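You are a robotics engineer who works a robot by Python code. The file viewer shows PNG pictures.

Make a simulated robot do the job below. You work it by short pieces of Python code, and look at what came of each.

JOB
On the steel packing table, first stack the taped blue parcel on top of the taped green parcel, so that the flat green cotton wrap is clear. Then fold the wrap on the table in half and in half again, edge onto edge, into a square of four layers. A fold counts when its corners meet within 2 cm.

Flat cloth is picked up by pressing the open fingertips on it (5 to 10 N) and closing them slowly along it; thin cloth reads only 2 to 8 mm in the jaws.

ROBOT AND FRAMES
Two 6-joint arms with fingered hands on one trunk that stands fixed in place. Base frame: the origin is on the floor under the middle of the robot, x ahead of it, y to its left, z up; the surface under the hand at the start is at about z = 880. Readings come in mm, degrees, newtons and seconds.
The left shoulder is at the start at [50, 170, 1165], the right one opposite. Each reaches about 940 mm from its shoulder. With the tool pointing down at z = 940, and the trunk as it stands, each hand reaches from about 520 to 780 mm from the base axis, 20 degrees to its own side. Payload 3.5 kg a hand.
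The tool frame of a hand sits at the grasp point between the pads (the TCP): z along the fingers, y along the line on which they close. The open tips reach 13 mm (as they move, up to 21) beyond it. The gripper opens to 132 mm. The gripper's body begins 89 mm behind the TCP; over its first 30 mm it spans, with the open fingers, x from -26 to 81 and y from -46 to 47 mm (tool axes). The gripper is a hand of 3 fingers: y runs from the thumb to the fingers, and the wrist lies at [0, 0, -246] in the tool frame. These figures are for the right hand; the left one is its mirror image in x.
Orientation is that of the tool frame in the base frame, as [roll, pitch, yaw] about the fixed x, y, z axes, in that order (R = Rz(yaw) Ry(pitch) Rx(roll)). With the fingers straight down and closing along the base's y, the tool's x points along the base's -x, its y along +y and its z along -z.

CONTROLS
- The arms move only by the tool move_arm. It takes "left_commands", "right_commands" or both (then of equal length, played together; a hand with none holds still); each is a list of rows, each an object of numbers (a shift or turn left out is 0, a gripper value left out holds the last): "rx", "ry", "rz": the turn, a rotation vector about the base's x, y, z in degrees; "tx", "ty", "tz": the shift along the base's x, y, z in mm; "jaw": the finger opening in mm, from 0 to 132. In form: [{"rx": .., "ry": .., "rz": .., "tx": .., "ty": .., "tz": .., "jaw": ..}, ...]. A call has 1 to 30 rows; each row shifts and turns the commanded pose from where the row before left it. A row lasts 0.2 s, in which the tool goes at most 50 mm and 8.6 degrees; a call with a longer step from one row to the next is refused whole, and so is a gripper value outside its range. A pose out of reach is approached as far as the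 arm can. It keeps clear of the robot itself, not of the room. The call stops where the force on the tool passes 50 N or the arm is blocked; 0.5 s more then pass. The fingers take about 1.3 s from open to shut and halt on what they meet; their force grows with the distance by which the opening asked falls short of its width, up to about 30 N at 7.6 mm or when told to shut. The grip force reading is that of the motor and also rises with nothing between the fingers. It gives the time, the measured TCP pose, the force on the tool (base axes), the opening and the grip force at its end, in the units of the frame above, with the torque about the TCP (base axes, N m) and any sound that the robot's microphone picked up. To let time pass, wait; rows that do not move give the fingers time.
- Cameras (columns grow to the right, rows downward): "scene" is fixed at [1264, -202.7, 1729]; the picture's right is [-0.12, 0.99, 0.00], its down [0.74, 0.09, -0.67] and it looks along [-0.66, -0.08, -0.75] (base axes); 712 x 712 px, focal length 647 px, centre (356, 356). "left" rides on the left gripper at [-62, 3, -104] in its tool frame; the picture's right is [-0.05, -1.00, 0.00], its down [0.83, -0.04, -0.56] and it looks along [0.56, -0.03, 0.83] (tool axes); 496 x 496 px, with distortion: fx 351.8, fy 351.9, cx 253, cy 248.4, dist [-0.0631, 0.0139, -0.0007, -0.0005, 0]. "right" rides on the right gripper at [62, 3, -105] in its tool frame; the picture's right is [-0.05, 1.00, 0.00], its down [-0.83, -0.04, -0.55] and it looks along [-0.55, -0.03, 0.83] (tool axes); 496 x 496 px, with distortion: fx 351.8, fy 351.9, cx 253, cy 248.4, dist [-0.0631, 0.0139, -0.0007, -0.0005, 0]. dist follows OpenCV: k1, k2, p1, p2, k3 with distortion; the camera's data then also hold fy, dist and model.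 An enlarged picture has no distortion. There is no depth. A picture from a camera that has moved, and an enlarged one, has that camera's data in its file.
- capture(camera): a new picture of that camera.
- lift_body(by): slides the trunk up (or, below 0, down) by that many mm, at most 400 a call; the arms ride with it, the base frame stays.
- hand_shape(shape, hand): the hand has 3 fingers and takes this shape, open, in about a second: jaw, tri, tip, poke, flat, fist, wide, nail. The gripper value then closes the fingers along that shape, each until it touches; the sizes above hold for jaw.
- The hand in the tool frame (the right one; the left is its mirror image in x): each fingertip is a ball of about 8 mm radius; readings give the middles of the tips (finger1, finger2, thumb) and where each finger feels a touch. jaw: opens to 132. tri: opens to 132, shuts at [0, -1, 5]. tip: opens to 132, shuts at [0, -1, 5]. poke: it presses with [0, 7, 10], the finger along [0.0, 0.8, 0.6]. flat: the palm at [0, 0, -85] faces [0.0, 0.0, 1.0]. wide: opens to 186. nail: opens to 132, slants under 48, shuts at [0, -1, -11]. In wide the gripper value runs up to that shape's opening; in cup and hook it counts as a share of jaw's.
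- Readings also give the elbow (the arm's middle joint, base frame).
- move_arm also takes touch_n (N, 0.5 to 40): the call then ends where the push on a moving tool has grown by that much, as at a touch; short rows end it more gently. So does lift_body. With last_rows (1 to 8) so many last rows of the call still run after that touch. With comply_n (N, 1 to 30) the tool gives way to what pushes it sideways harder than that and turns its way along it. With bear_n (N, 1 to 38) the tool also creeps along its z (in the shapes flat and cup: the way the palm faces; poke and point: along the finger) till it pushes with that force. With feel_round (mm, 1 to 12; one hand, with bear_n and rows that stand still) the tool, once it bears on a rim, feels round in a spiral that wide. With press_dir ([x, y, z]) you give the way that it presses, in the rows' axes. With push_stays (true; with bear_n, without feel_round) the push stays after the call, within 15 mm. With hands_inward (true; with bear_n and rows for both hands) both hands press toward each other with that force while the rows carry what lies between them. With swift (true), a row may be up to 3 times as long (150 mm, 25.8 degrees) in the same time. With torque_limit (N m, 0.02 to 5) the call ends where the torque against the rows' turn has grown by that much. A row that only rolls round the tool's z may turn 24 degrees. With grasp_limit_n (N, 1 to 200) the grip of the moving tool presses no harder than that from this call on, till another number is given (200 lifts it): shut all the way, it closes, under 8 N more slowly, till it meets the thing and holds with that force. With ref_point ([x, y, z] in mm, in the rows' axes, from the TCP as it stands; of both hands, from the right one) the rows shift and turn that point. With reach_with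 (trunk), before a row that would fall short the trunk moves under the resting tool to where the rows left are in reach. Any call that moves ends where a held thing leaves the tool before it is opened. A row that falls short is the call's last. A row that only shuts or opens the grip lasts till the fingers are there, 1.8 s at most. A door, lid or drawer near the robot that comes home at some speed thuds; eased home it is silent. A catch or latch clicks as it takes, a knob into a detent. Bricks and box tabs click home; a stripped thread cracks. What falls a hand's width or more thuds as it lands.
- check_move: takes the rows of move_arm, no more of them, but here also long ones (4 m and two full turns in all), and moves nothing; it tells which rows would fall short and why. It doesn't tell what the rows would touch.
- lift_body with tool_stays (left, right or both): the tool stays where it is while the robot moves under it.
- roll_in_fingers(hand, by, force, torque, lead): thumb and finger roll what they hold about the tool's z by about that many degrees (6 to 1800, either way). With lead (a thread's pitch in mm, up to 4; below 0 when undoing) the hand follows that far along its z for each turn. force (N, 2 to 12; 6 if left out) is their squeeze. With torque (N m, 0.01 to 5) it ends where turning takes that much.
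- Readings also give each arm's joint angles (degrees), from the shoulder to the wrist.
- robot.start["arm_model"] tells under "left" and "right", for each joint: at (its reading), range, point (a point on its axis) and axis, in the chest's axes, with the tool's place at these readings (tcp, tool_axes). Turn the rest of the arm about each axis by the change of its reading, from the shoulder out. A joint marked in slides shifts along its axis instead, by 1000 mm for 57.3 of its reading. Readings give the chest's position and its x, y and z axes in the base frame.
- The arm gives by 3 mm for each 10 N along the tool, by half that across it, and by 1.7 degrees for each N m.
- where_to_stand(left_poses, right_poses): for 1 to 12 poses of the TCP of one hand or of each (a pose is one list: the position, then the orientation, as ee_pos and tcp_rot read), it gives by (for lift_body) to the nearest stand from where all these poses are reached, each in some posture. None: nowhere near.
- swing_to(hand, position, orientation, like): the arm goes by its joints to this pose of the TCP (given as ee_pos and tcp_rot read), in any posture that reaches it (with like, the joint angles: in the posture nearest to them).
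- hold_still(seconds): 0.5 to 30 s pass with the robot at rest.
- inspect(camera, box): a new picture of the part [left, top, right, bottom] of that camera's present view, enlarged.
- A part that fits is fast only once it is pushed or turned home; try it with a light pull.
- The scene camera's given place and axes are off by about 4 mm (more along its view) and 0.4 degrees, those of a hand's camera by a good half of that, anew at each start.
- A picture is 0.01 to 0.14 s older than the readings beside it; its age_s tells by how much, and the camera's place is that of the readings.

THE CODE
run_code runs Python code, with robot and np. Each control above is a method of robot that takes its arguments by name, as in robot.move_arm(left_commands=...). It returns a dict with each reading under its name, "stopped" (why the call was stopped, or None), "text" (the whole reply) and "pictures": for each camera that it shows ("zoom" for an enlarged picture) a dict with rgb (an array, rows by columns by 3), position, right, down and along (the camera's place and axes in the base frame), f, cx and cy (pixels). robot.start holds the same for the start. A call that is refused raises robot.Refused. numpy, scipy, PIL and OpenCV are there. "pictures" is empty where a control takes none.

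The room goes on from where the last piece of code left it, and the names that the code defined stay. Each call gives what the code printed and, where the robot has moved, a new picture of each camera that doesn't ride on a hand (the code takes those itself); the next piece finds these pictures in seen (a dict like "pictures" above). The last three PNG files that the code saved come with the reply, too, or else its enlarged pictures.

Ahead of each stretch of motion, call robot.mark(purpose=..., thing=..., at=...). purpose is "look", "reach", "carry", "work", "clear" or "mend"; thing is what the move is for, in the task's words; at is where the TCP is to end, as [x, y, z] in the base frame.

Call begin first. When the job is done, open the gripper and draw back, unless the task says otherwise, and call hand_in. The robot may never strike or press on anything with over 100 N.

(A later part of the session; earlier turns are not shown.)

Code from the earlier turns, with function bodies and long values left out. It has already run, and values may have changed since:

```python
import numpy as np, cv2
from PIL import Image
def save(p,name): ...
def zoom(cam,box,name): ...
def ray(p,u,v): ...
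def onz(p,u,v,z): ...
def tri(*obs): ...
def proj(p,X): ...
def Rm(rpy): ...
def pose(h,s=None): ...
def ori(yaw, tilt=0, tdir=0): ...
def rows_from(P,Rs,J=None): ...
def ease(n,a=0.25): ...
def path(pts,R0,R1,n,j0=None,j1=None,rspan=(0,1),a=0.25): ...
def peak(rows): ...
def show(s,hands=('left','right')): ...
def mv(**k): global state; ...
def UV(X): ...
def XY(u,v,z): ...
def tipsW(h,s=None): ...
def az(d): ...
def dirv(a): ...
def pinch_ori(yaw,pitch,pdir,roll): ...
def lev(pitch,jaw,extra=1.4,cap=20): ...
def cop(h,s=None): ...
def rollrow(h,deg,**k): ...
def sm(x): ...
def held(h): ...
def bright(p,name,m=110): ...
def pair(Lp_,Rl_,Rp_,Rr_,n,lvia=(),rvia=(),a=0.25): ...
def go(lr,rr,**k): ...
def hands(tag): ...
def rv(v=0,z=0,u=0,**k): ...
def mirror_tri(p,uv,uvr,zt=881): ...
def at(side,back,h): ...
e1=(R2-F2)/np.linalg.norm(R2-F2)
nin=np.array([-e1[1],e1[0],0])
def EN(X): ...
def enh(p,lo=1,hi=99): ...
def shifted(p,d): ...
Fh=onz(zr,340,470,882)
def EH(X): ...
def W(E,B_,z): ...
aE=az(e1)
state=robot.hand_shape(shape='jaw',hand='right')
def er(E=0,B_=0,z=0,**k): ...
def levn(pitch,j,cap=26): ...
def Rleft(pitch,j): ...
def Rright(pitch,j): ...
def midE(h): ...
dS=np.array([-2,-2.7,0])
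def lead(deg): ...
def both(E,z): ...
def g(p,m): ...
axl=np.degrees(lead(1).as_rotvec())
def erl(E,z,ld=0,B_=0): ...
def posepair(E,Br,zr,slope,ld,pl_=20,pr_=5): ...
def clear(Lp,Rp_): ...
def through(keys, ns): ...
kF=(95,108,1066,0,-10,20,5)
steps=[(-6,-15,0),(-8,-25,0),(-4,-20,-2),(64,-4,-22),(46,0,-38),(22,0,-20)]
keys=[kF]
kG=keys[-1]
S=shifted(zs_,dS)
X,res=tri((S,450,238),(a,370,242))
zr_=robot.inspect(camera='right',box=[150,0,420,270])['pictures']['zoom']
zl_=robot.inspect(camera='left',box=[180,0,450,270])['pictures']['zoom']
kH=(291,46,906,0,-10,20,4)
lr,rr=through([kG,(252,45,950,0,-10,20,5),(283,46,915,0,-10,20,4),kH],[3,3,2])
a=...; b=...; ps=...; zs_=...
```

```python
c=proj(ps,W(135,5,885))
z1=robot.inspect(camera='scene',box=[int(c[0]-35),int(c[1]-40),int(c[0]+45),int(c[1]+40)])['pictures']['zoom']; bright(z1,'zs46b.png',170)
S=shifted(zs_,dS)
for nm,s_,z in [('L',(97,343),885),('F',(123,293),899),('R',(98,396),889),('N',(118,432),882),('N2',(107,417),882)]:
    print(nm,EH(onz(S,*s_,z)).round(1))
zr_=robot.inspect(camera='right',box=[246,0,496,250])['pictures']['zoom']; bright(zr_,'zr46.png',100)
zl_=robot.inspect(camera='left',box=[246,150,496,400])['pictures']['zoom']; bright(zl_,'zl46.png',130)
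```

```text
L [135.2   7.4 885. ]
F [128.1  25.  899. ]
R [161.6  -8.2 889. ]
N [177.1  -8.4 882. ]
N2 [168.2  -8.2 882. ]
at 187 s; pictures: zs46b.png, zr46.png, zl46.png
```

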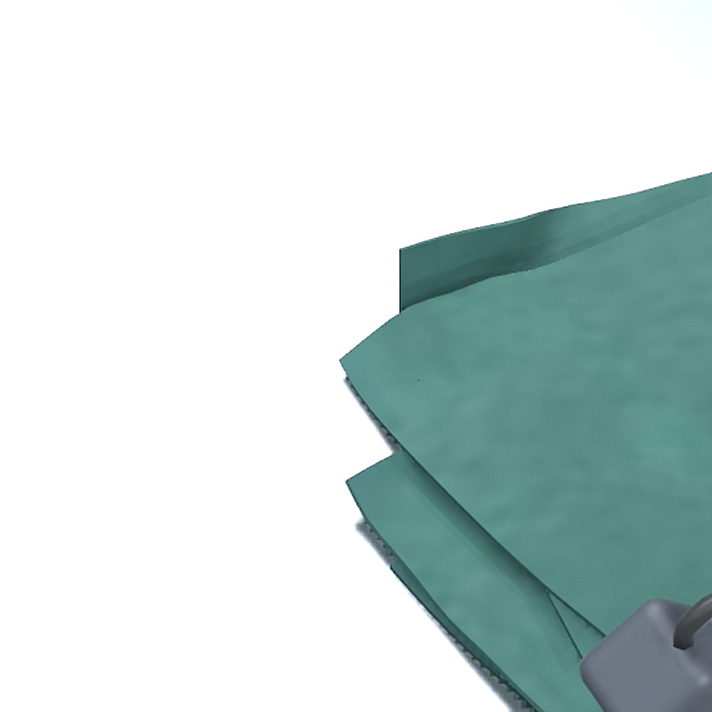

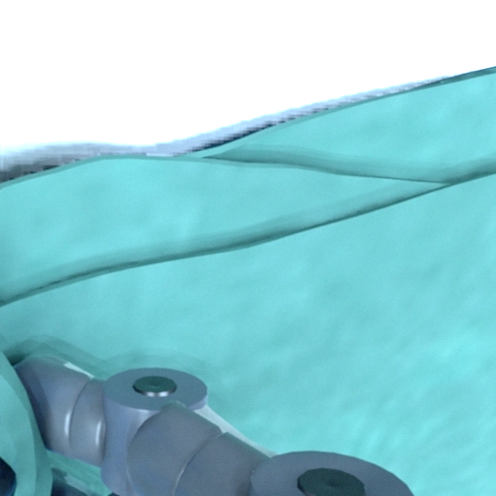

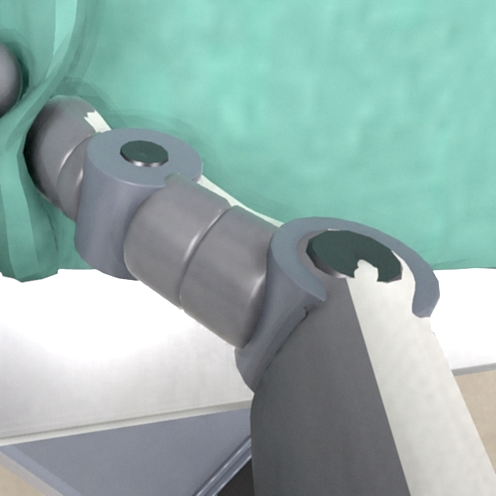

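```python
seq=[(0,0,7),(0,0.5,11),(1,1,16),(2,2,24),(3,5,34),(2,10,40),(0,14,40)]
lr=[er(dE,0,dz,jaw=j) for dE,dz,j in seq]; rr=[er(dE,0,dz,jaw=j) for dE,dz,j in seq]
robot.mark(purpose='clear',thing='green cotton wrap',at=[float(v) for v in pose('right')[0]+e1*8+[0,0,32]])
if go(lr,rr):
    show(state)
    a,b=hands('h47')
    ps=robot.capture(camera='scene')['pictures']['scene']
    c=proj(ps,W(230,90,895))
    zs_=robot.inspect(camera='scene',box=[int(c[0]-90),int(c[1]-90),int(c[0]+90),int(c[1]+90)])['pictures']['zoom']; bright(zs_,'zs47.png',170)
```

```text
right hand would fall short: row 5 (row 5: joint 3 at its end (1 is at the shoulder); short by 7.0 mm and 0.0 degrees; no clear posture reaches the last pose from here; it does with the tool turned by [-1.0, -15.0, 1.0] degrees about the base axes; with reach_with the robot looks for a place from which the rows are in reach)
left fingertips at the last pose, as now bent (base frame): [[657.0, -115.0, 938.0], [640.0, -99.0, 931.0], [637.0, -116.0, 938.0]]
right fingertips at the last pose, as now bent (base frame): [[711.0, -209.0, 933.0], [696.0, -190.0, 935.0], [714.0, -191.0, 934.0]]
at 187 s; pictures: scene
```

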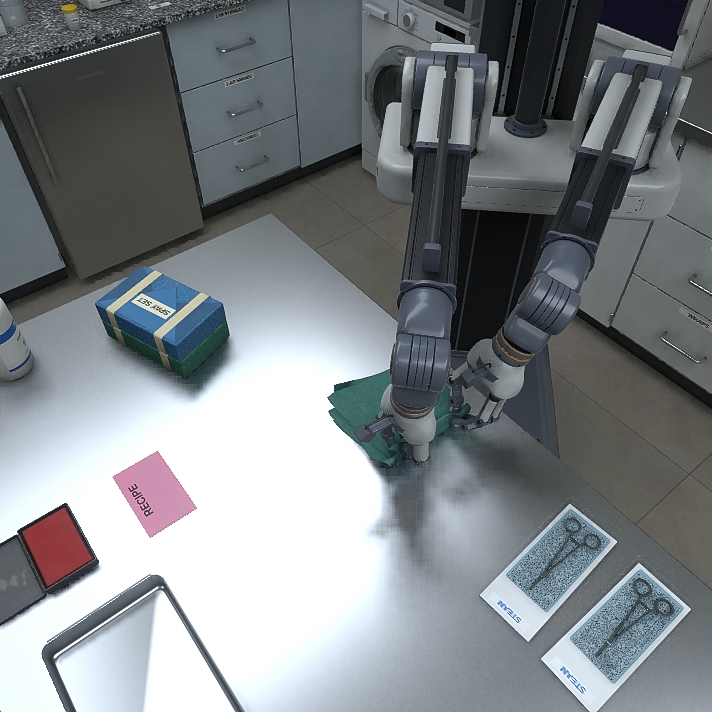

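```python
print(np.degrees(lead(1).as_rotvec()),axl)
seq=[(0,0,7,0),(0,0.5,11,0),(1,1.5,16,0),(1,3,24,1),(2,6,34,3),(1,10,40,3),(0,14,40,3)]
def mk(): return [dict(erl(dE,dz,ld),jaw=j) for dE,dz,j,ld in seq]
robot.mark(purpose='clear',thing='green cotton wrap',at=[float(v) for v in pose('right')[0]+e1*5+[0,0,35]])
if go(mk(),mk()):
    show(state)
    a,b=hands('h47')
    ps=robot.capture(camera='scene')['pictures']['scene']
    c=proj(ps,W(230,90,895))
    zs_=robot.inspect(camera='scene',box=[int(c[0]-90),int(c[1]-90),int(c[0]+90),int(c[1]+90)])['pictures']['zoom']; bright(zs_,'zs47.png',170)
```

```text
[ 0.6 -0.8  0. ] [ 0.6 -0.8  0. ]
t 190.0 stopped None
left [640.3, -110.5, 942.1] [-180.0, 20.4, 129.8] F [0.6, 1.2, -0.2] M [0.0, 0.02, -0.01] open 39.4 grip 0.1 tips [[-11.7, 27.9, 5.6], [12.1, 27.7, 5.1], [-0.4, -28.9, 3.7]] q [-22.0, 90.9, 0.0, 8.9, 9.9, -73.0, 60.3]
right [707.7, -196.3, 939.7] [-179.9, 4.5, -50.1] F [-0.2, -1.0, -0.4] M [0.0, 0.03, 0.03] open 39.7 grip 0.1 tips [[12.0, 27.6, 4.9], [-12.5, 28.1, 4.6], [0.4, -28.2, 3.7]] q [3.5, 91.9, 0.0, 14.3, 3.2, -94.9, 136.8]
    left joints allow a turn about the tool's z of: [230.0, -110.0]
    right joints allow a turn about the tool's z of: [30.0, -310.0]
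    chest position: [0.2, 0.3, 1164.0]
at 190 s; pictures: scene, h47.png, zs47.png
```

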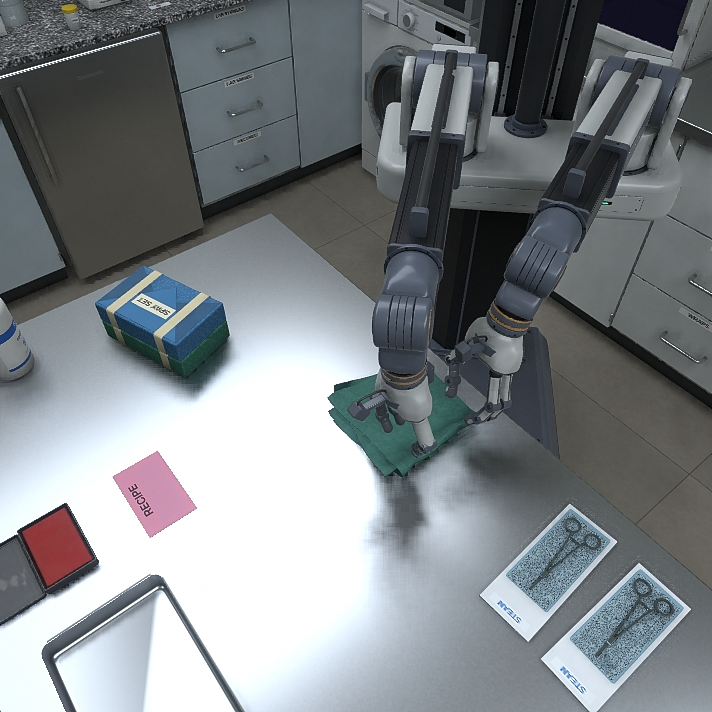

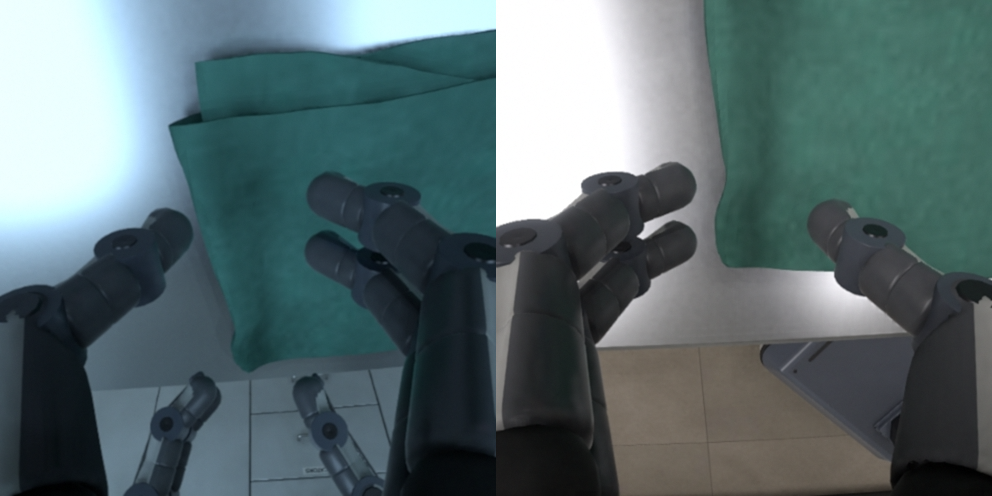

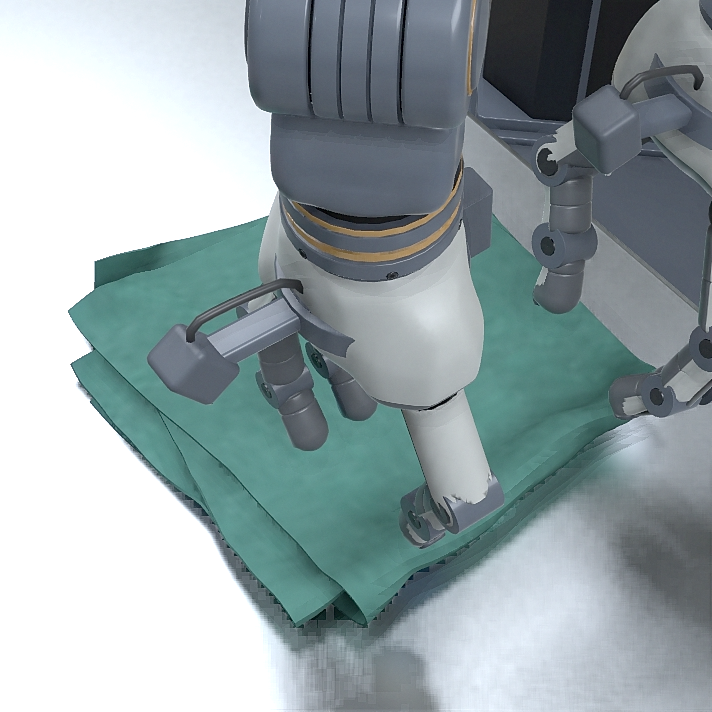

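```python
S=shifted(zs_,dS)
for nm,s_,z in [('L',(68,312),885),('F',(95,262),899),('R',(70,365),891),('N',(91,402),882),('outer',(366,624),888),('inner',(297,626),886),('creasefold',(652,368),890)]:
    print(nm,EH(onz(S,*s_,z)).round(1))
for uv in [(226,268),(340,272),(222,200),(210,20)]: print('left',uv,EH(onz(a,*uv,888)).round(1))
for uv in [(170,127),(196,62),(480,78),(495,76),(495,30),(245,372),(390,355)]: print('right',uv,EH(onz(b,*uv,887)).round(1))
Lh=(W(158,166,975),ori(aE+90,18,aE-90)); Rh=(W(158,42,975),ori(aE-90,2,aE+90))
print(clear(Lh,Rh))
pl0,_=pose('left'); pr0,_=pose('right')
lr,rr=pair(Lh[0],Lh[1],Rh[0],Rh[1],6,lvia=[W(255,158,968)],rvia=[W(255,44,968)])
robot.mark(purpose='reach',thing='green cotton wrap',at=[float(v) for v in W(158,42,900)])
if go(lr,rr):
    show(state)
    a,b=hands('h48')
    ps=robot.capture(camera='scene')['pictures']['scene']
    c=proj(ps,W(220,90,895))
    zs_=robot.inspect(camera='scene',box=[int(c[0]-90),int(c[1]-90),int(c[0]+90),int(c[1]+90)])['pictures']['zoom']; bright(zs_,'zs48.png',170)
```

```text
L [135.1   6.7 885. ]
F [128.3  24.7 899. ]
R [163.1  -9.2 891. ]
N [177.9  -8.6 882. ]
outer [326.3  21.7 888. ]
inner [311.8   0.2 886. ]
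creasefold [293.6 189.2 890. ]
left (226, 268) [308.4 183.8 888. ]
left (340, 272) [249.  183.5 888. ]
left (222, 200) [311.4 149.  888. ]
left (210, 20) [319.2  68.3 888. ]
right (170, 127) [329.5  26.3 887. ]
right (196, 62) [314.5   1.3 887. ]
right (480, 78) [199.9  11.5 887. ]
right (495, 76) [193.8  10.9 887. ]
right (495, 30) [199.6  -5.7 887. ]
right (245, 372) [308.9 215.2 887. ]
right (390, 355) [201.  200.3 887. ]
128
t 191.6 stopped None
left [524.6, -194.2, 975.2] [-180.0, 17.5, 129.9] F [0.1, 0.3, 0.3] M [0.02, 0.0, -0.03] open 39.4 grip 0.1 tips [[-11.7, 27.9, 5.6], [12.1, 27.7, 5.1], [-0.4, -28.9, 3.7]] q [-35.7, 95.1, 0.0, 6.1, 4.4, -78.1, 75.3]
right [604.3, -288.5, 973.3] [179.9, 1.9, -50.0] F [1.0, 0.0, 0.7] M [0.0, -0.01, 0.0] open 39.7 grip 0.1 tips [[12.0, 27.6, 4.9], [-12.5, 28.1, 4.6], [0.4, -28.2, 3.7]] q [12.5, 95.7, 0.0, 8.9, 1.1, -97.1, 127.8]
    left joints allow a turn about the tool's z of: [240.0, -90.0]
    right joints allow a turn about the tool's z of: [40.0, -300.0]
    chest position: [-0.0, 0.0, 1164.0]
at 192 s; pictures: scene, h48.png, zs48.png
```

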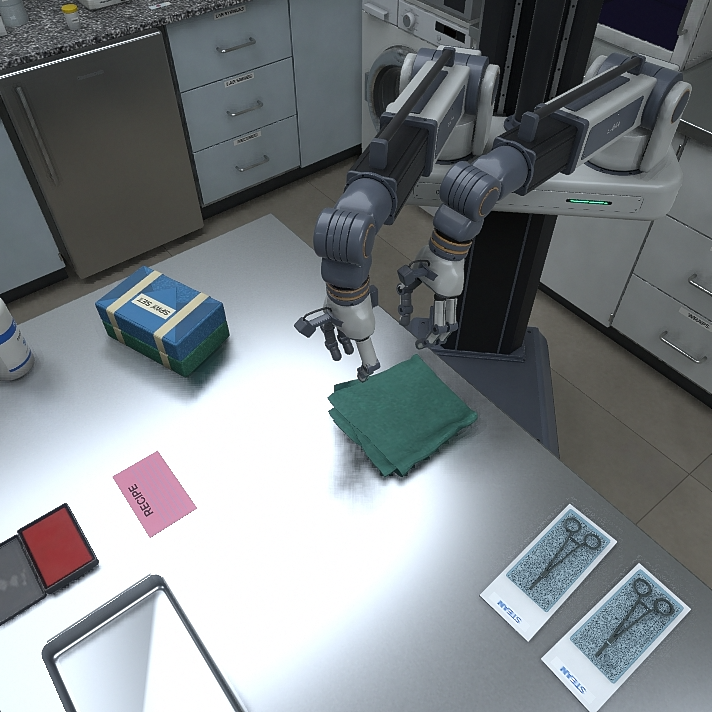

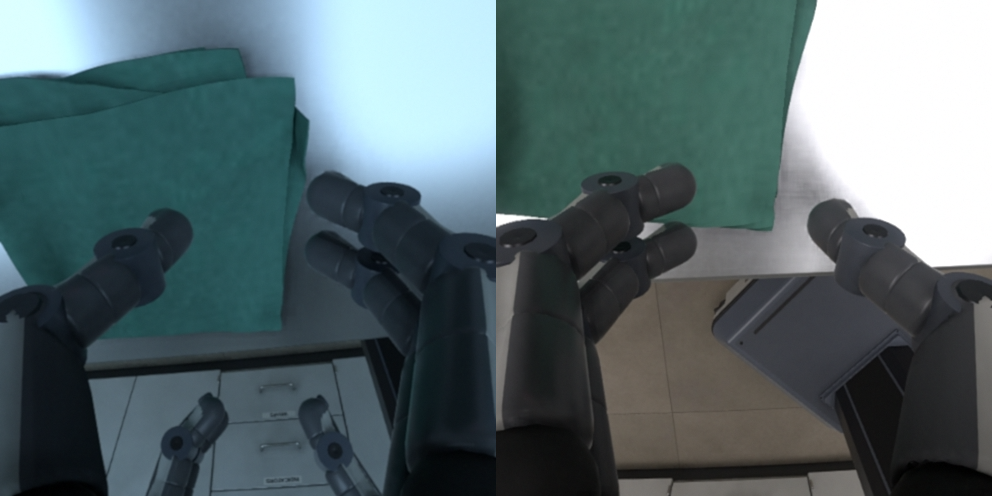

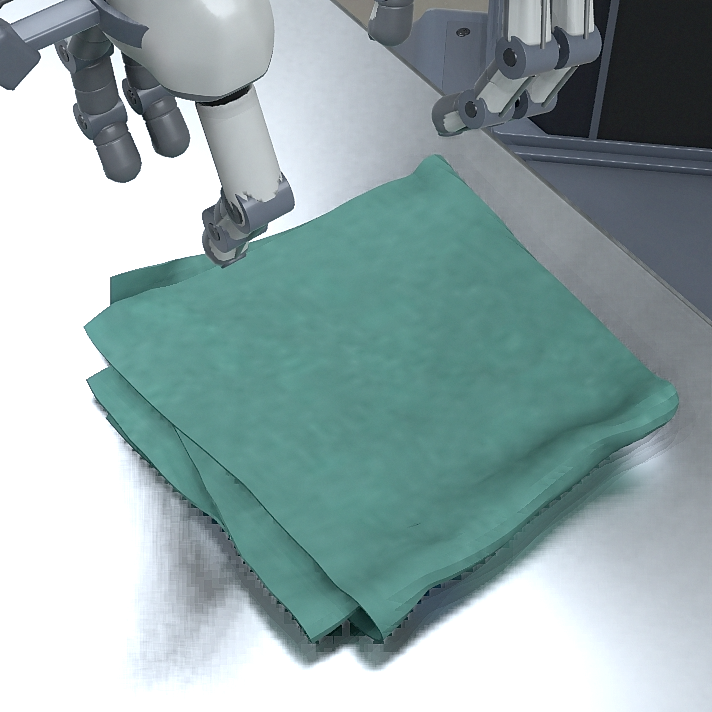

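```python
import cv2
def projN(p,X):
    d=X-np.array(p['position'],float); al=d@np.array(p['along']); x=d@np.array(p['right'])/al; y=d@np.array(p['down'])/al
    if 'dist' in p:
        k1,k2_,p1,p2,k3=p['dist']; r2=x*x+y*y; s=1+k1*r2+k2_*r2*r2
        x,y=x*s+2*p1*x*y+p2*(r2+2*x*x), y*s+p1*(r2+2*y*y)+2*p2*x*y
    return p['cx']+p['f']*x,p['cy']+p.get('fy',p['f'])*y
def rect(p,E0,E1,B0,B1,z=887,s=3,grid=20,m=None,en=False):
    Eg,Bg=np.meshgrid(E0+np.arange(int((E1-E0)*s))/s,B1-np.arange(int((B1-B0)*s))/s)
    X=Fh[None,None,:]+Eg[...,None]*e1+Bg[...,None]*nin; X[...,2]=z
    u,v=projN(p,X); src=enh(p) if en else (g(p,m) if m else p['rgb'])
    im=cv2.remap(src,u.astype(np.float32),v.astype(np.float32),cv2.INTER_LINEAR).copy()
    if grid:
        for E in range(int(np.ceil(E0/grid))*grid,int(E1),grid):
            x=int((E-E0)*s); cv2.putText(im,str(E),(x-10,10),0,0.33,(255,0,0),1)
            for B_ in range(int(np.ceil(B0/grid))*grid,int(B1),grid):
                y=int((B1-B_)*s); cv2.circle(im,(x,y),1,(255,0,0),-1)
        for B_ in range(int(np.ceil(B0/grid))*grid,int(B1),grid):
            cv2.putText(im,str(B_),(0,int((B1-B_)*s)+3),0,0.33,(255,0,0),1)
    return im
Image.fromarray(rect(shifted(zs_,dS),100,350,-30,225,m=170)).save('r48s.png')
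Image.fromarray(np.hstack([rect(b,110,230,-30,225,en=True),rect(a,110,230,-30,225,en=True)])).save('r48h.png')
zl_=robot.inspect(camera='left',box=[130,100,310,280])['pictures']['zoom']; 
Image.fromarray(enh(zl_)).save('zl48.png')
```

```text
at 192 s; pictures: r48s.png, r48h.png, zl48.png
```

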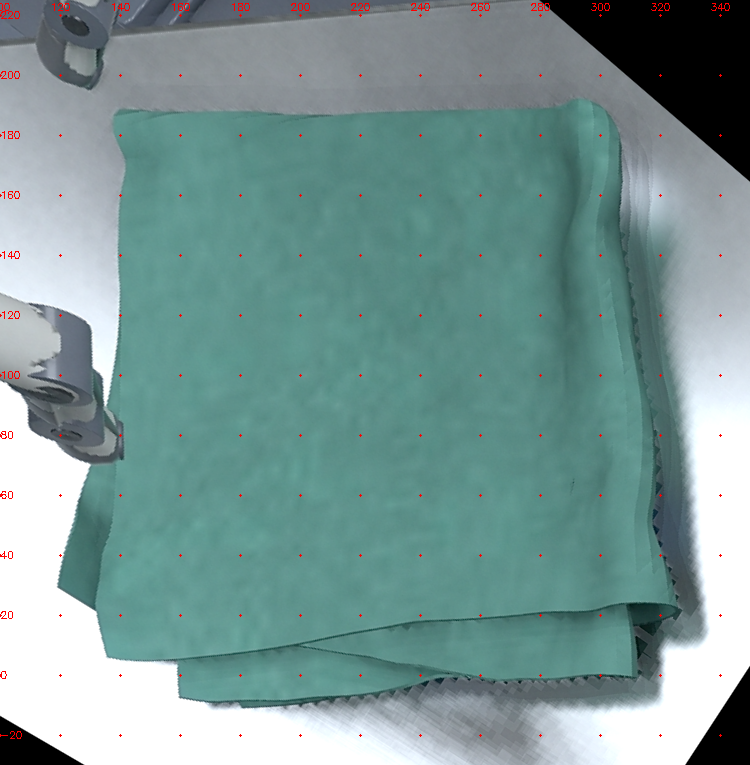

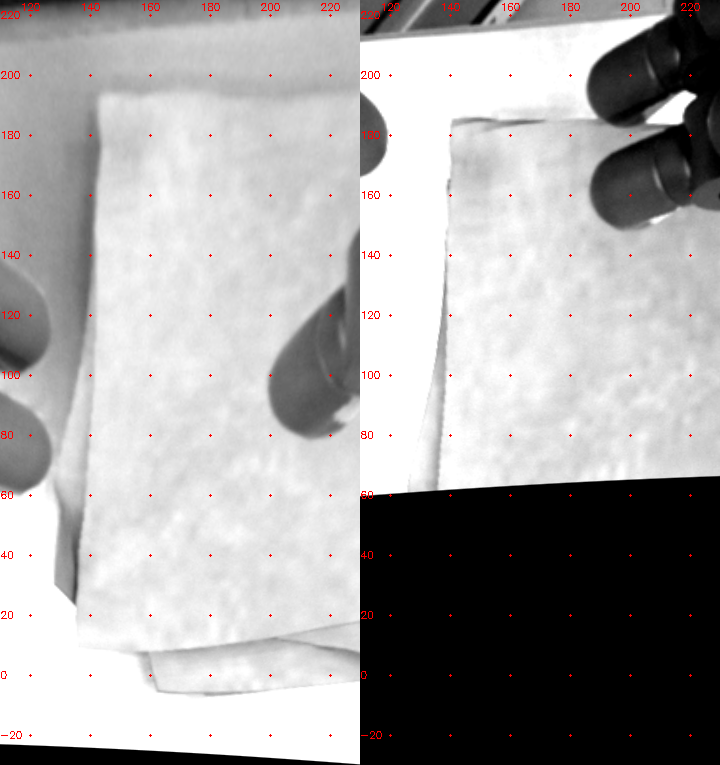

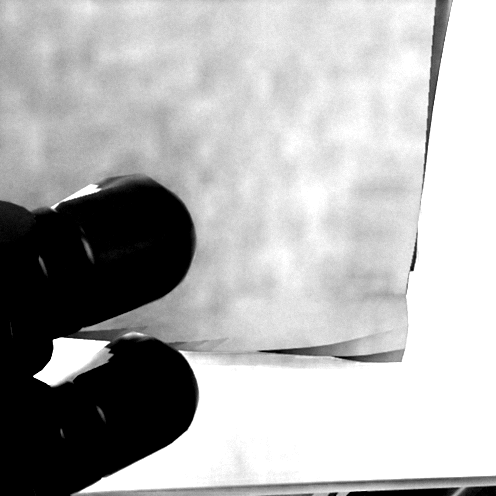

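```python
import os
print(sorted([f for f in os.listdir('.') if f.endswith('.png')],key=os.path.getmtime))
c=proj(ps,W(155,5,887))
z1=robot.inspect(camera='scene',box=[int(c[0]-35),int(c[1]-35),int(c[0]+35),int(c[1]+35)])['pictures']['zoom']; bright(z1,'zs48b.png',170)
zr_=robot.inspect(camera='right',box=[170,20,330,180])['pictures']['zoom']; bright(zr_,'zr48.png',100)
zl_=robot.inspect(camera='left',box=[230,160,310,240])['pictures']['zoom']; bright(zl_,'zl48b.png',130)
```

```text
['l0.png', 'r0.png', 'z1.png', 'z2.png', 'z3.png', 'z4.png', 'z5.png', 'z6.png', 'z7.png', 'r1.png', 'z1b.png', 'r2.png', 'r3.png', 'z2b.png', 'ze.png', 'zf.png', 'l1.png', 'l2.png', 'l3.png', 'l4.png', 'z2c.png', 'l5.png', 'l6.png', 'l7.png', 'l8.png', 'r8.png', 'r9.png', 'r10.png', 'r11.png', 'l12.png', 'r12.png', 'zc.png', 'zd.png', 'h13.png', 'zb.png', 'h14.png', 'h15.png', 'zg.png', 'h16.png', 'h17.png', 'h18.png', 'sN.png', 'h19.png', 'sL.png', 'h22.png', 'h21.png', 'h23.png', 'zF.png', 'zR.png', 'zt.png', 'h24.png', 'h25.png', 'h26.png', 'h27.png', 'h28.png', 'zq2.png', 'h29.png', 'h30.png', 'zq.png', 'h31.png', 'za.png', 'hz.png', 's40.png', 'h40.png', 'z40.png', 'zr40.png', 'zs40.png', 'zl40.png', 'h41.png', 'zs41.png', 'zs41b.png', 'zr41.png', 'zl41.png', 'zr41b.png', 'zl41b.png', 'h42.png', 'zs42.png', 'zl42.png', 'zs42b.png', 'h43.png', 'zs43.png', 'zr43.png', 'zs43b.png', 'zl43.png', 'zl43b.png', 'zr43b.png', 'h44.png', 'zs44.png', 'zr44.png', 'zs44b.png', 'h45.png', 'zs45.png', 'zr45.png', 'zl45.png', 'h46.png', 'zs46.png', 'zs46b.png', 'zr46.png', 'zl46.png', 'h47.png', 'zs47.png', 'h48.png', 'zs48.png', 'r48s.png', 'r48h.png', 'zl48.png']
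at 192 s; pictures: zs48b.png, zr48.png, zl48b.png
```

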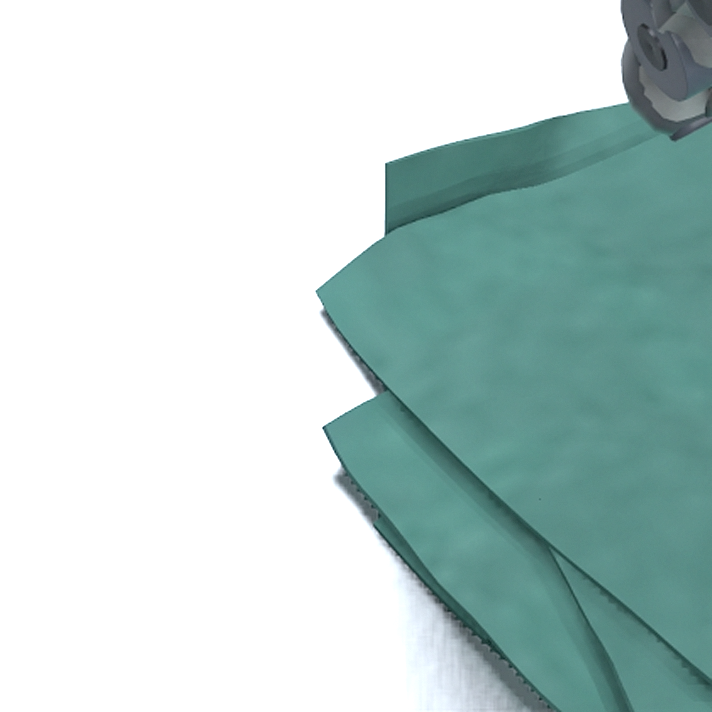

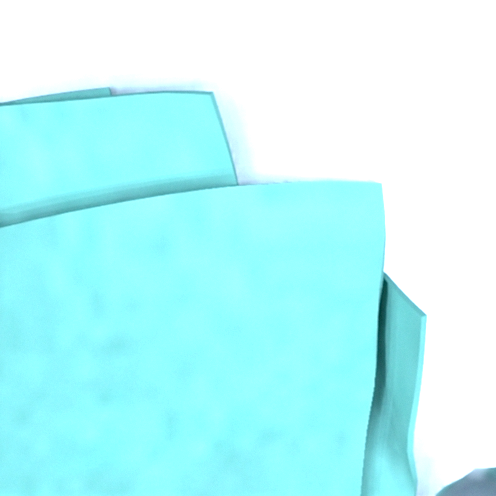

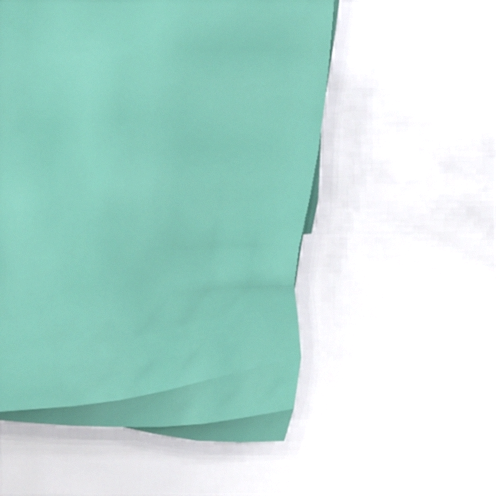

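```python
S=shifted(z1,dS)
for nm,s_,r_ in [('L',(316,292),(382,184)),('F',(386,163),(426,316)),('R',(323,428),(213,92)),('N',(373,525),(110,87))]:
    X,res=tri((S,*s_),(zr_,*r_)); print(nm,EH(X).round(1),res)
print('cR?',EH(onz(zl_,312,233,883)).round(1),'cF',EH(onz(zl_,285,440,887)).round(1))
X,res=tri((zl_,290,420),(b,281,331)); print('cF tri',EH(X).round(1),res)
```

```text
L [134.5   8.4 884.2] [1.4, 1.4]
F [128.8  25.7 900.2] [1.3, 1.3]
R [161.4  -6.7 888.3] [1.3, 1.3]
N [178.1  -7.7 882.2] [1.4, 1.4]
cR? [138.4 166.1 883. ] cF [139.9 185.9 887. ]
cF tri [142.2 181.  899.4] [1.4, 1.4]
at 192 s; pictures: none, as the robot has not moved
```

View /tmp/zt.png

```text
The path /tmp/zt.png does not exist. Please provide a valid path.
```

```python
print(os.getcwd())
for f in ['zt.png','h23.png','h25.png']:
    Image.open(f).save('old_'+f)
```

```text
/workdir/runs/start0
at 192 s; pictures: old_zt.png, old_h23.png, old_h25.png
```

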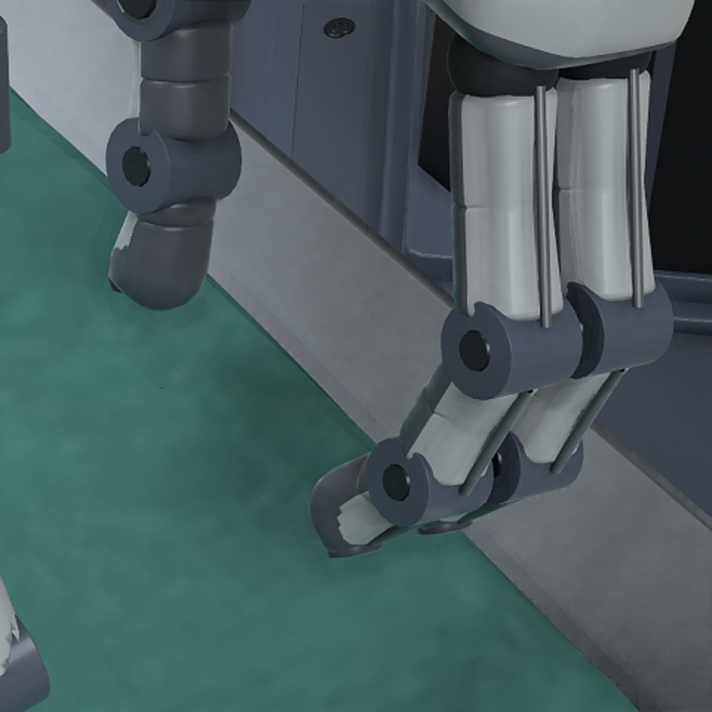

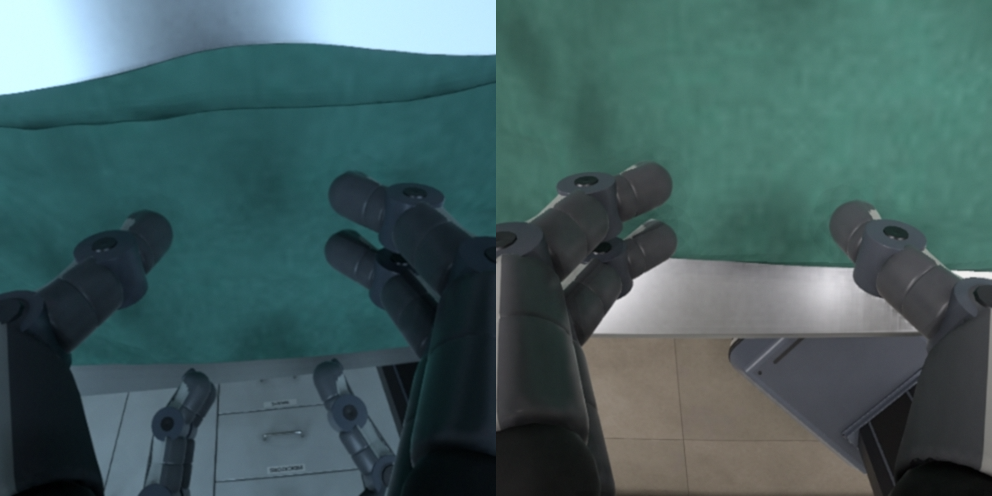

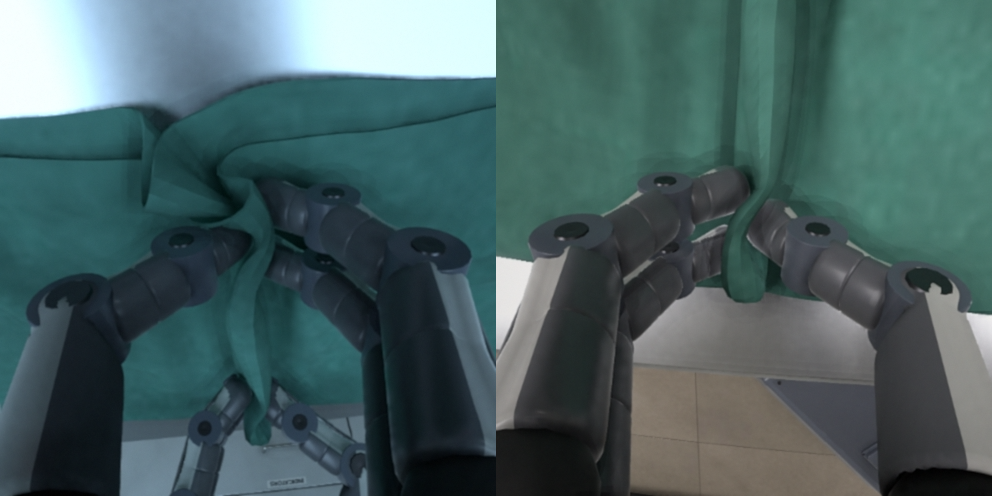

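```python
for f in ['zF.png','zR.png','h22.png']:
    Image.open(f).save('old_'+f)
```

```text
at 192 s; pictures: old_zF.png, old_zR.png, old_h22.png
```

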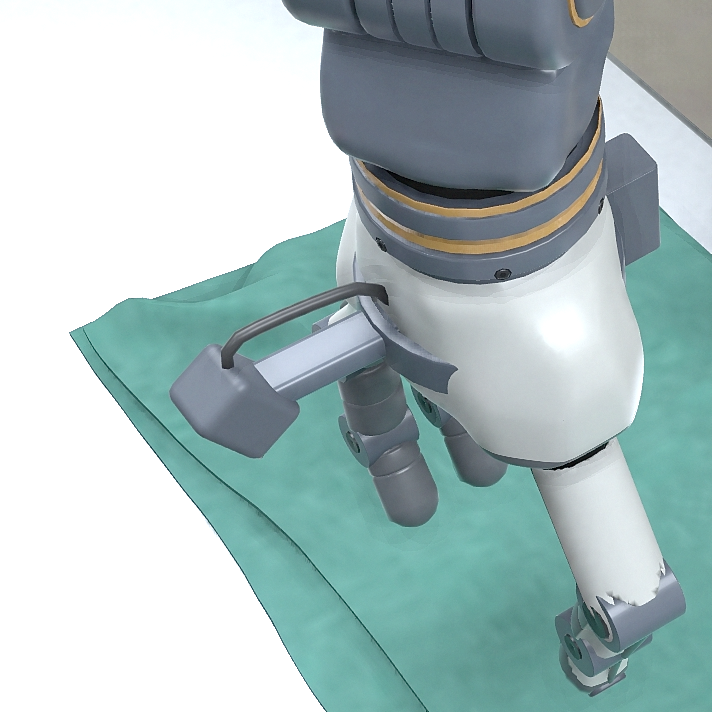

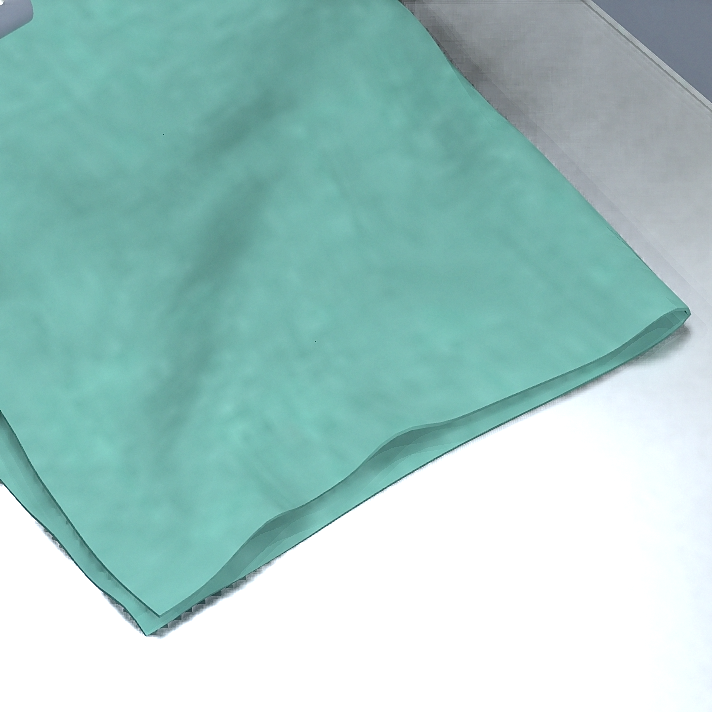

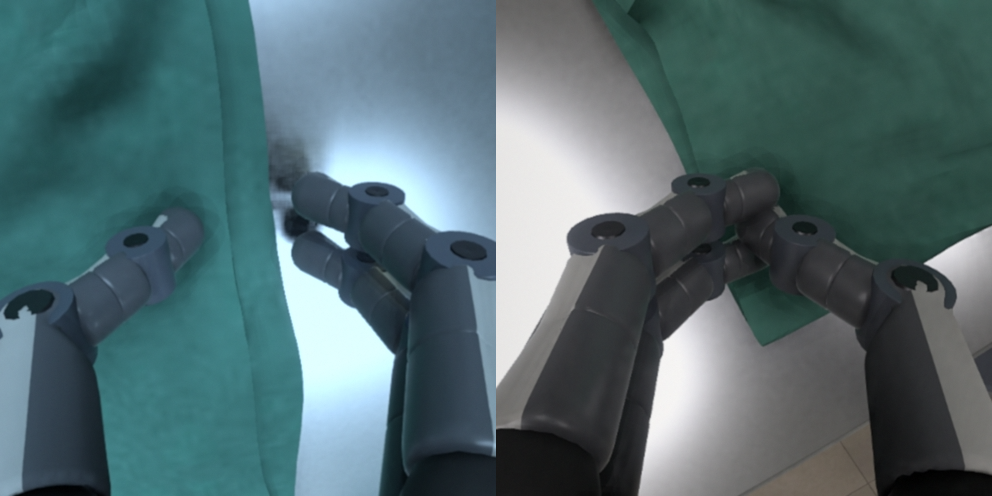

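```python
def tcp_for(Rot,tip,target): return np.array(target,float)-Rot.apply(tip)
RLp=lead(-10)*ori(aE+90,28,aE-90); RRd=lead(12)*ori(aE-90,14,aE+90)
tL=np.array([12.1,23,5.1]); tR=np.array([12,23,4.9])
Lp_=tcp_for(RLp,tL,W(280,9,905)); Rp_=tcp_for(RRd,tR,W(143.5,30,906))
print(EH(Lp_),EH(Rp_),clear((Lp_,RLp),(Rp_,RRd)))
for Rot,P,tips in ((RLp,Lp_,[[12,23,5],[-12,23,5],[0,-24,3.7]]),(RRd,Rp_,[[12,23,5],[-12,23,5],[0,-24,3.7]])): print([EH(P+Rot.apply(t)).round(1) for t in tips])
pl0,Rl0=pose('left'); pr0,Rr0=pose('right'); n=9
lr=path([pl0,W(235,110,965),Lp_+[0,0,22],Lp_],Rl0,RLp,n,39.4,30,rspan=(0,0.85))
rr=path([pr0,Rp_+[0,0,25],Rp_],Rr0,RRd,n,39.7,30,rspan=(0,0.85))
robot.mark(purpose='reach',thing='green cotton wrap',at=[float(v) for v in Rp_])
if go(lr,rr):
    show(state)
    a,b=hands('h49')
    for h in ('left','right'): print(h,[EH(t).round(1) for t in tipsW(h)])
    ps=robot.capture(camera='scene')['pictures']['scene']
    c=proj(ps,W(215,30,895))
    zs_=robot.inspect(camera='scene',box=[int(c[0]-70),int(c[1]-70),int(c[0]+70),int(c[1]+70)])['pictures']['zoom']; bright(zs_,'zs49.png',170)
```

```text
[259.1   0.7 919. ] [164.4  40.5 918.3] 227
[array([280. ,   9. , 905.1]), array([282. , -12.2, 916.2]), array([234.9,  -1. , 920. ])]
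[array([143.5,  30. , 905.9]), array([142.3,  53.3, 911.6]), array([188.6,  41.4, 919.8])]
t 193.9 stopped None
left [712.6, -252.2, 918.8] [-168.0, 27.9, 135.4] F [8.2, 1.0, 0.3] M [-0.05, 0.4, 0.0] open 30.4 grip 0.1 tips [[-11.8, 23.5, 5.4], [10.9, 22.4, 5.0], [-0.7, -22.4, 4.1]] q [-26.3, 87.4, 0.0, 15.5, 21.9, -65.9, 63.5]
right [608.4, -282.8, 917.9] [-167.4, 13.6, -47.2] F [-6.8, -1.5, -0.3] M [0.07, -0.34, 0.07] open 30.6 grip 0.1 tips [[12.5, 23.2, 4.7], [-12.4, 23.0, 5.3], [-0.5, -24.0, 3.7]] q [18.9, 88.9, 0.0, 9.7, 17.6, -94.6, 120.3]
    left_touch: [-, -, [4.8, -60.0, -47.2]]
    right_touch: [-, -, [7.3, -58.8, -41.6]]
    left joints allow a turn about the tool's z of: [230.0, -100.0]
    right joints allow a turn about the tool's z of: [50.0, -290.0]
    chest position: [0.2, 0.0, 1164.1]
left [array([286.4, -12.9, 915.3]), array([283.4,   7.2, 905.3]), array([240.5,  -2.5, 919.7])]
right [array([142.4,  32.2, 905.6]), array([141.4,  56.5, 910.9]), array([187.7,  44.6, 919.6])]
at 194 s; pictures: scene, h49.png, zs49.png
```

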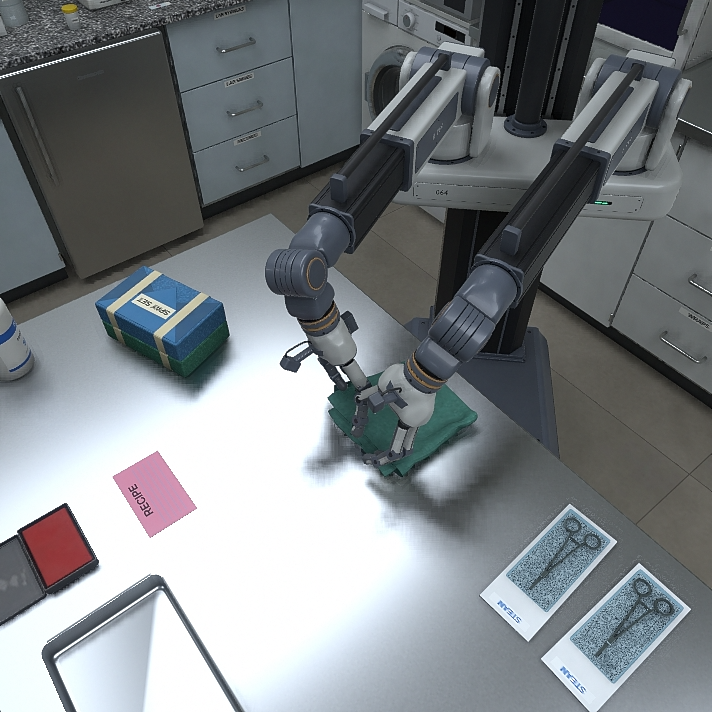

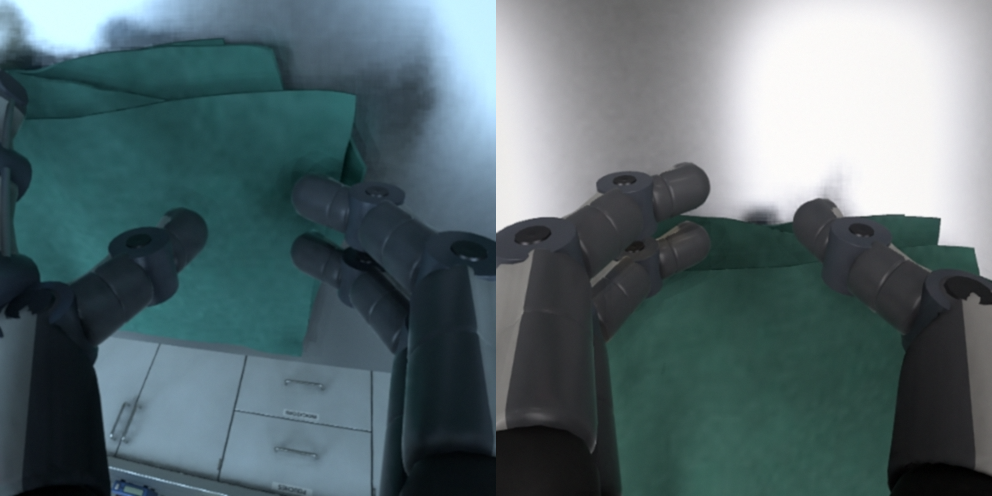

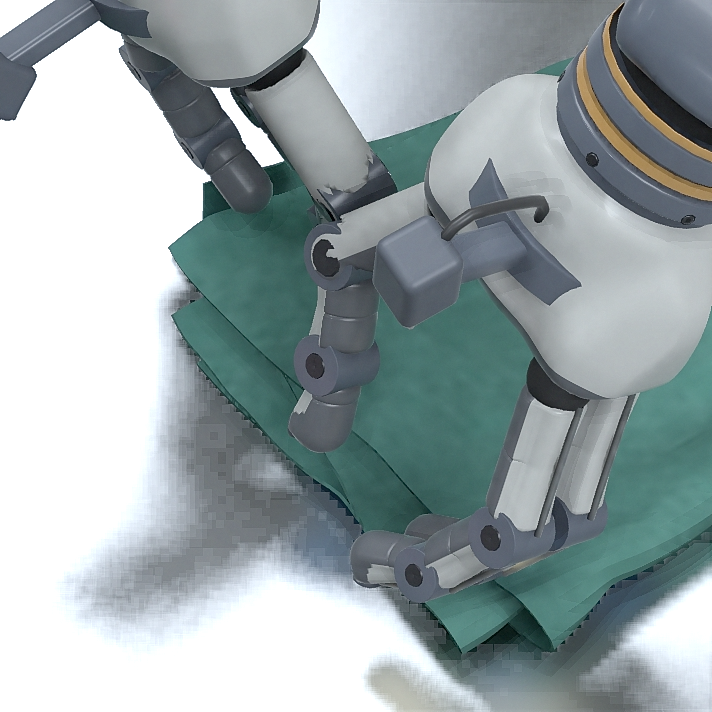

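```python
RLp=lead(-14)*ori(aE+90,28,aE-90)
Lp_=tcp_for(RLp,tL,W(296,9,900))
pl0,Rl0=pose('left')
lr=path([pl0-e1*4,Lp_],Rl0,RLp,3)
robot.mark(purpose='reach',thing='green cotton wrap',at=[float(v) for v in Lp_-[0,0,5]])
mv(left_commands=lr); show(state)
for h in ('left','right'): print(h,[EH(t).round(1) for t in tipsW(h)])
```

```text
t 195.7 stopped None
left [719.2, -243.8, 915.5] [-166.1, 27.3, 136.2] F [-0.1, -0.8, 0.4] M [0.01, 0.02, -0.01] open 30.9 grip 0.0 tips [[-11.8, 23.5, 5.4], [10.9, 22.4, 5.0], [-0.2, -24.0, 3.7]] q [-25.1, 87.1, 0.0, 15.8, 23.8, -67.0, 62.5]
right [610.9, -282.9, 918.4] [-167.7, 13.7, -47.4] F [-0.7, 0.5, 0.4] M [-0.01, -0.01, -0.01] open 31.0 grip 0.0 tips [[12.5, 23.2, 4.7], [-12.4, 23.0, 5.3], [-0.5, -24.0, 3.7]] q [18.7, 89.0, 0.0, 9.8, 17.4, -94.8, 120.7]
    left hand out of reach, approached as far as the arm can: row 3 (row 3: joint 3 at its end (1 is at the shoulder); short by 4.0 mm and 1.0 degrees)
    left joints allow a turn about the tool's z of: [230.0, -110.0]
    chest position: [0.2, 0.0, 1164.0]
left [array([296.7, -10.7, 911.2]), array([293.4,   9.6, 901.4]), array([249.4,   0.4, 917.5])]
right [array([144.2,  30.6, 906.2]), array([143.3,  54.9, 911.5]), array([189.5,  42.9, 920. ])]
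at 196 s; pictures: scene
```

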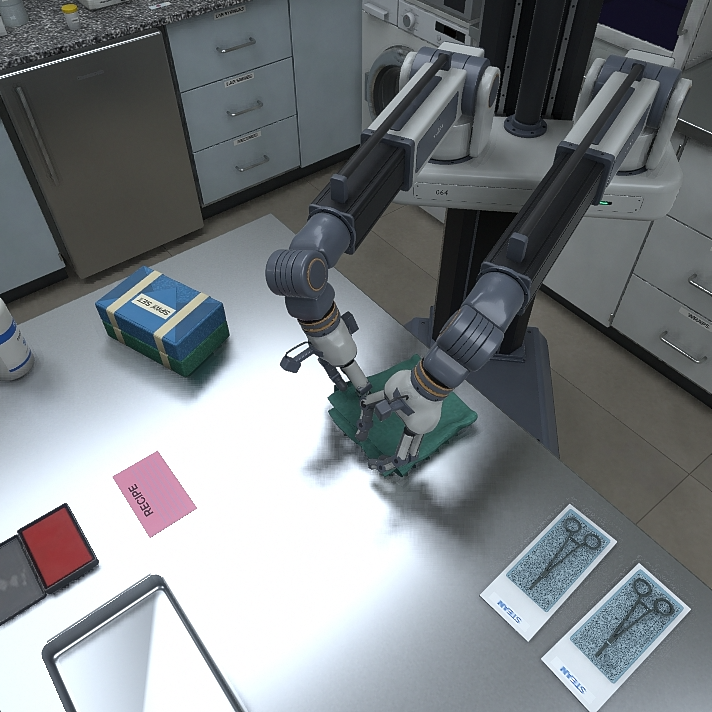

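```python
dR=np.degrees((ori(0,2,aE-90)*ori(0).inv()).as_rotvec())
robot.mark(purpose='work',thing='green cotton wrap',at=[float(v) for v in pose('left')[0]-[0,0,7]])
mv(left_commands=[dict(tz=-3,rx=float(dR[0]),ry=float(dR[1]),rz=float(dR[2])),{},{},{}],bear_n=5,press_dir=[0,0,-1],push_stays=True); show(state,('left',))
print([EH(t).round(1) for t in tipsW('left')])
robot.mark(purpose='work',thing='green cotton wrap',at=[float(v) for v in pose('right')[0]-[0,0,12]])
mv(right_commands=[dict(tz=-5),dict(tz=-3),{},{},{}],bear_n=1.5,press_dir=[0,0,-1]); show(state)
print([EH(t).round(1) for t in tipsW('right')])
a,b=hands('h50')
```

```text
t 196.8 stopped None
left [719.5, -243.5, 906.0] [-165.5, 29.3, 136.6] F [-0.1, -1.0, 1.4] M [0.02, -0.04, 0.02] open 30.9 grip 0.1 tips [[-11.8, 23.5, 5.4], [10.9, 22.4, 5.0], [-0.2, -24.0, 3.7]] q [-24.8, 85.9, 0.0, 15.5, 25.5, -64.6, 60.8]
    left_mean force: [0.03, -0.06, 0.15]
    left_still pressing with: 5
    right_mean force: [-0.07, 0.4, -0.18]
    left joints allow a turn about the tool's z of: [230.0, -110.0]
    chest position: [0.1, 0.0, 1164.1]
[array([297.1, -10.7, 902.1]), array([293.8,   9.1, 891.6]), array([249.9,   0.5, 908.2])]
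t 198.3 stopped None
left [718.2, -244.7, 905.6] [-165.7, 29.3, 136.5] F [1.2, -0.7, 5.4] M [0.05, -0.06, 0.0] open 31.0 grip 0.0 tips [[-11.8, 23.5, 5.4], [11.8, 22.4, 4.7], [-0.2, -24.0, 3.7]] q [-24.8, 85.8, 0.0, 15.5, 25.3, -64.4, 60.8]
right [611.4, -284.8, 909.2] [-167.7, 13.7, -47.4] F [0.4, 0.4, -0.5] M [0.02, -0.01, 0.01] open 30.8 grip 0.1 tips [[12.5, 23.2, 4.7], [-12.4, 23.0, 5.3], [-0.5, -24.0, 3.7]] q [18.8, 88.0, 0.0, 9.8, 17.3, -93.8, 120.4]
    left_mean force: [0.31, 0.01, 4.87]
    left_still pressing with: 5
    right_mean force: [-0.15, -0.09, 0.03]
    right joints allow a turn about the tool's z of: [50.0, -290.0]
    chest position: [-0.2, 0.1, 1164.1]
[array([143.3,  28.8, 897. ]), array([142.5,  53.1, 902.3]), array([188.7,  41.1, 910.8])]
at 198 s; pictures: scene, h50.png
```

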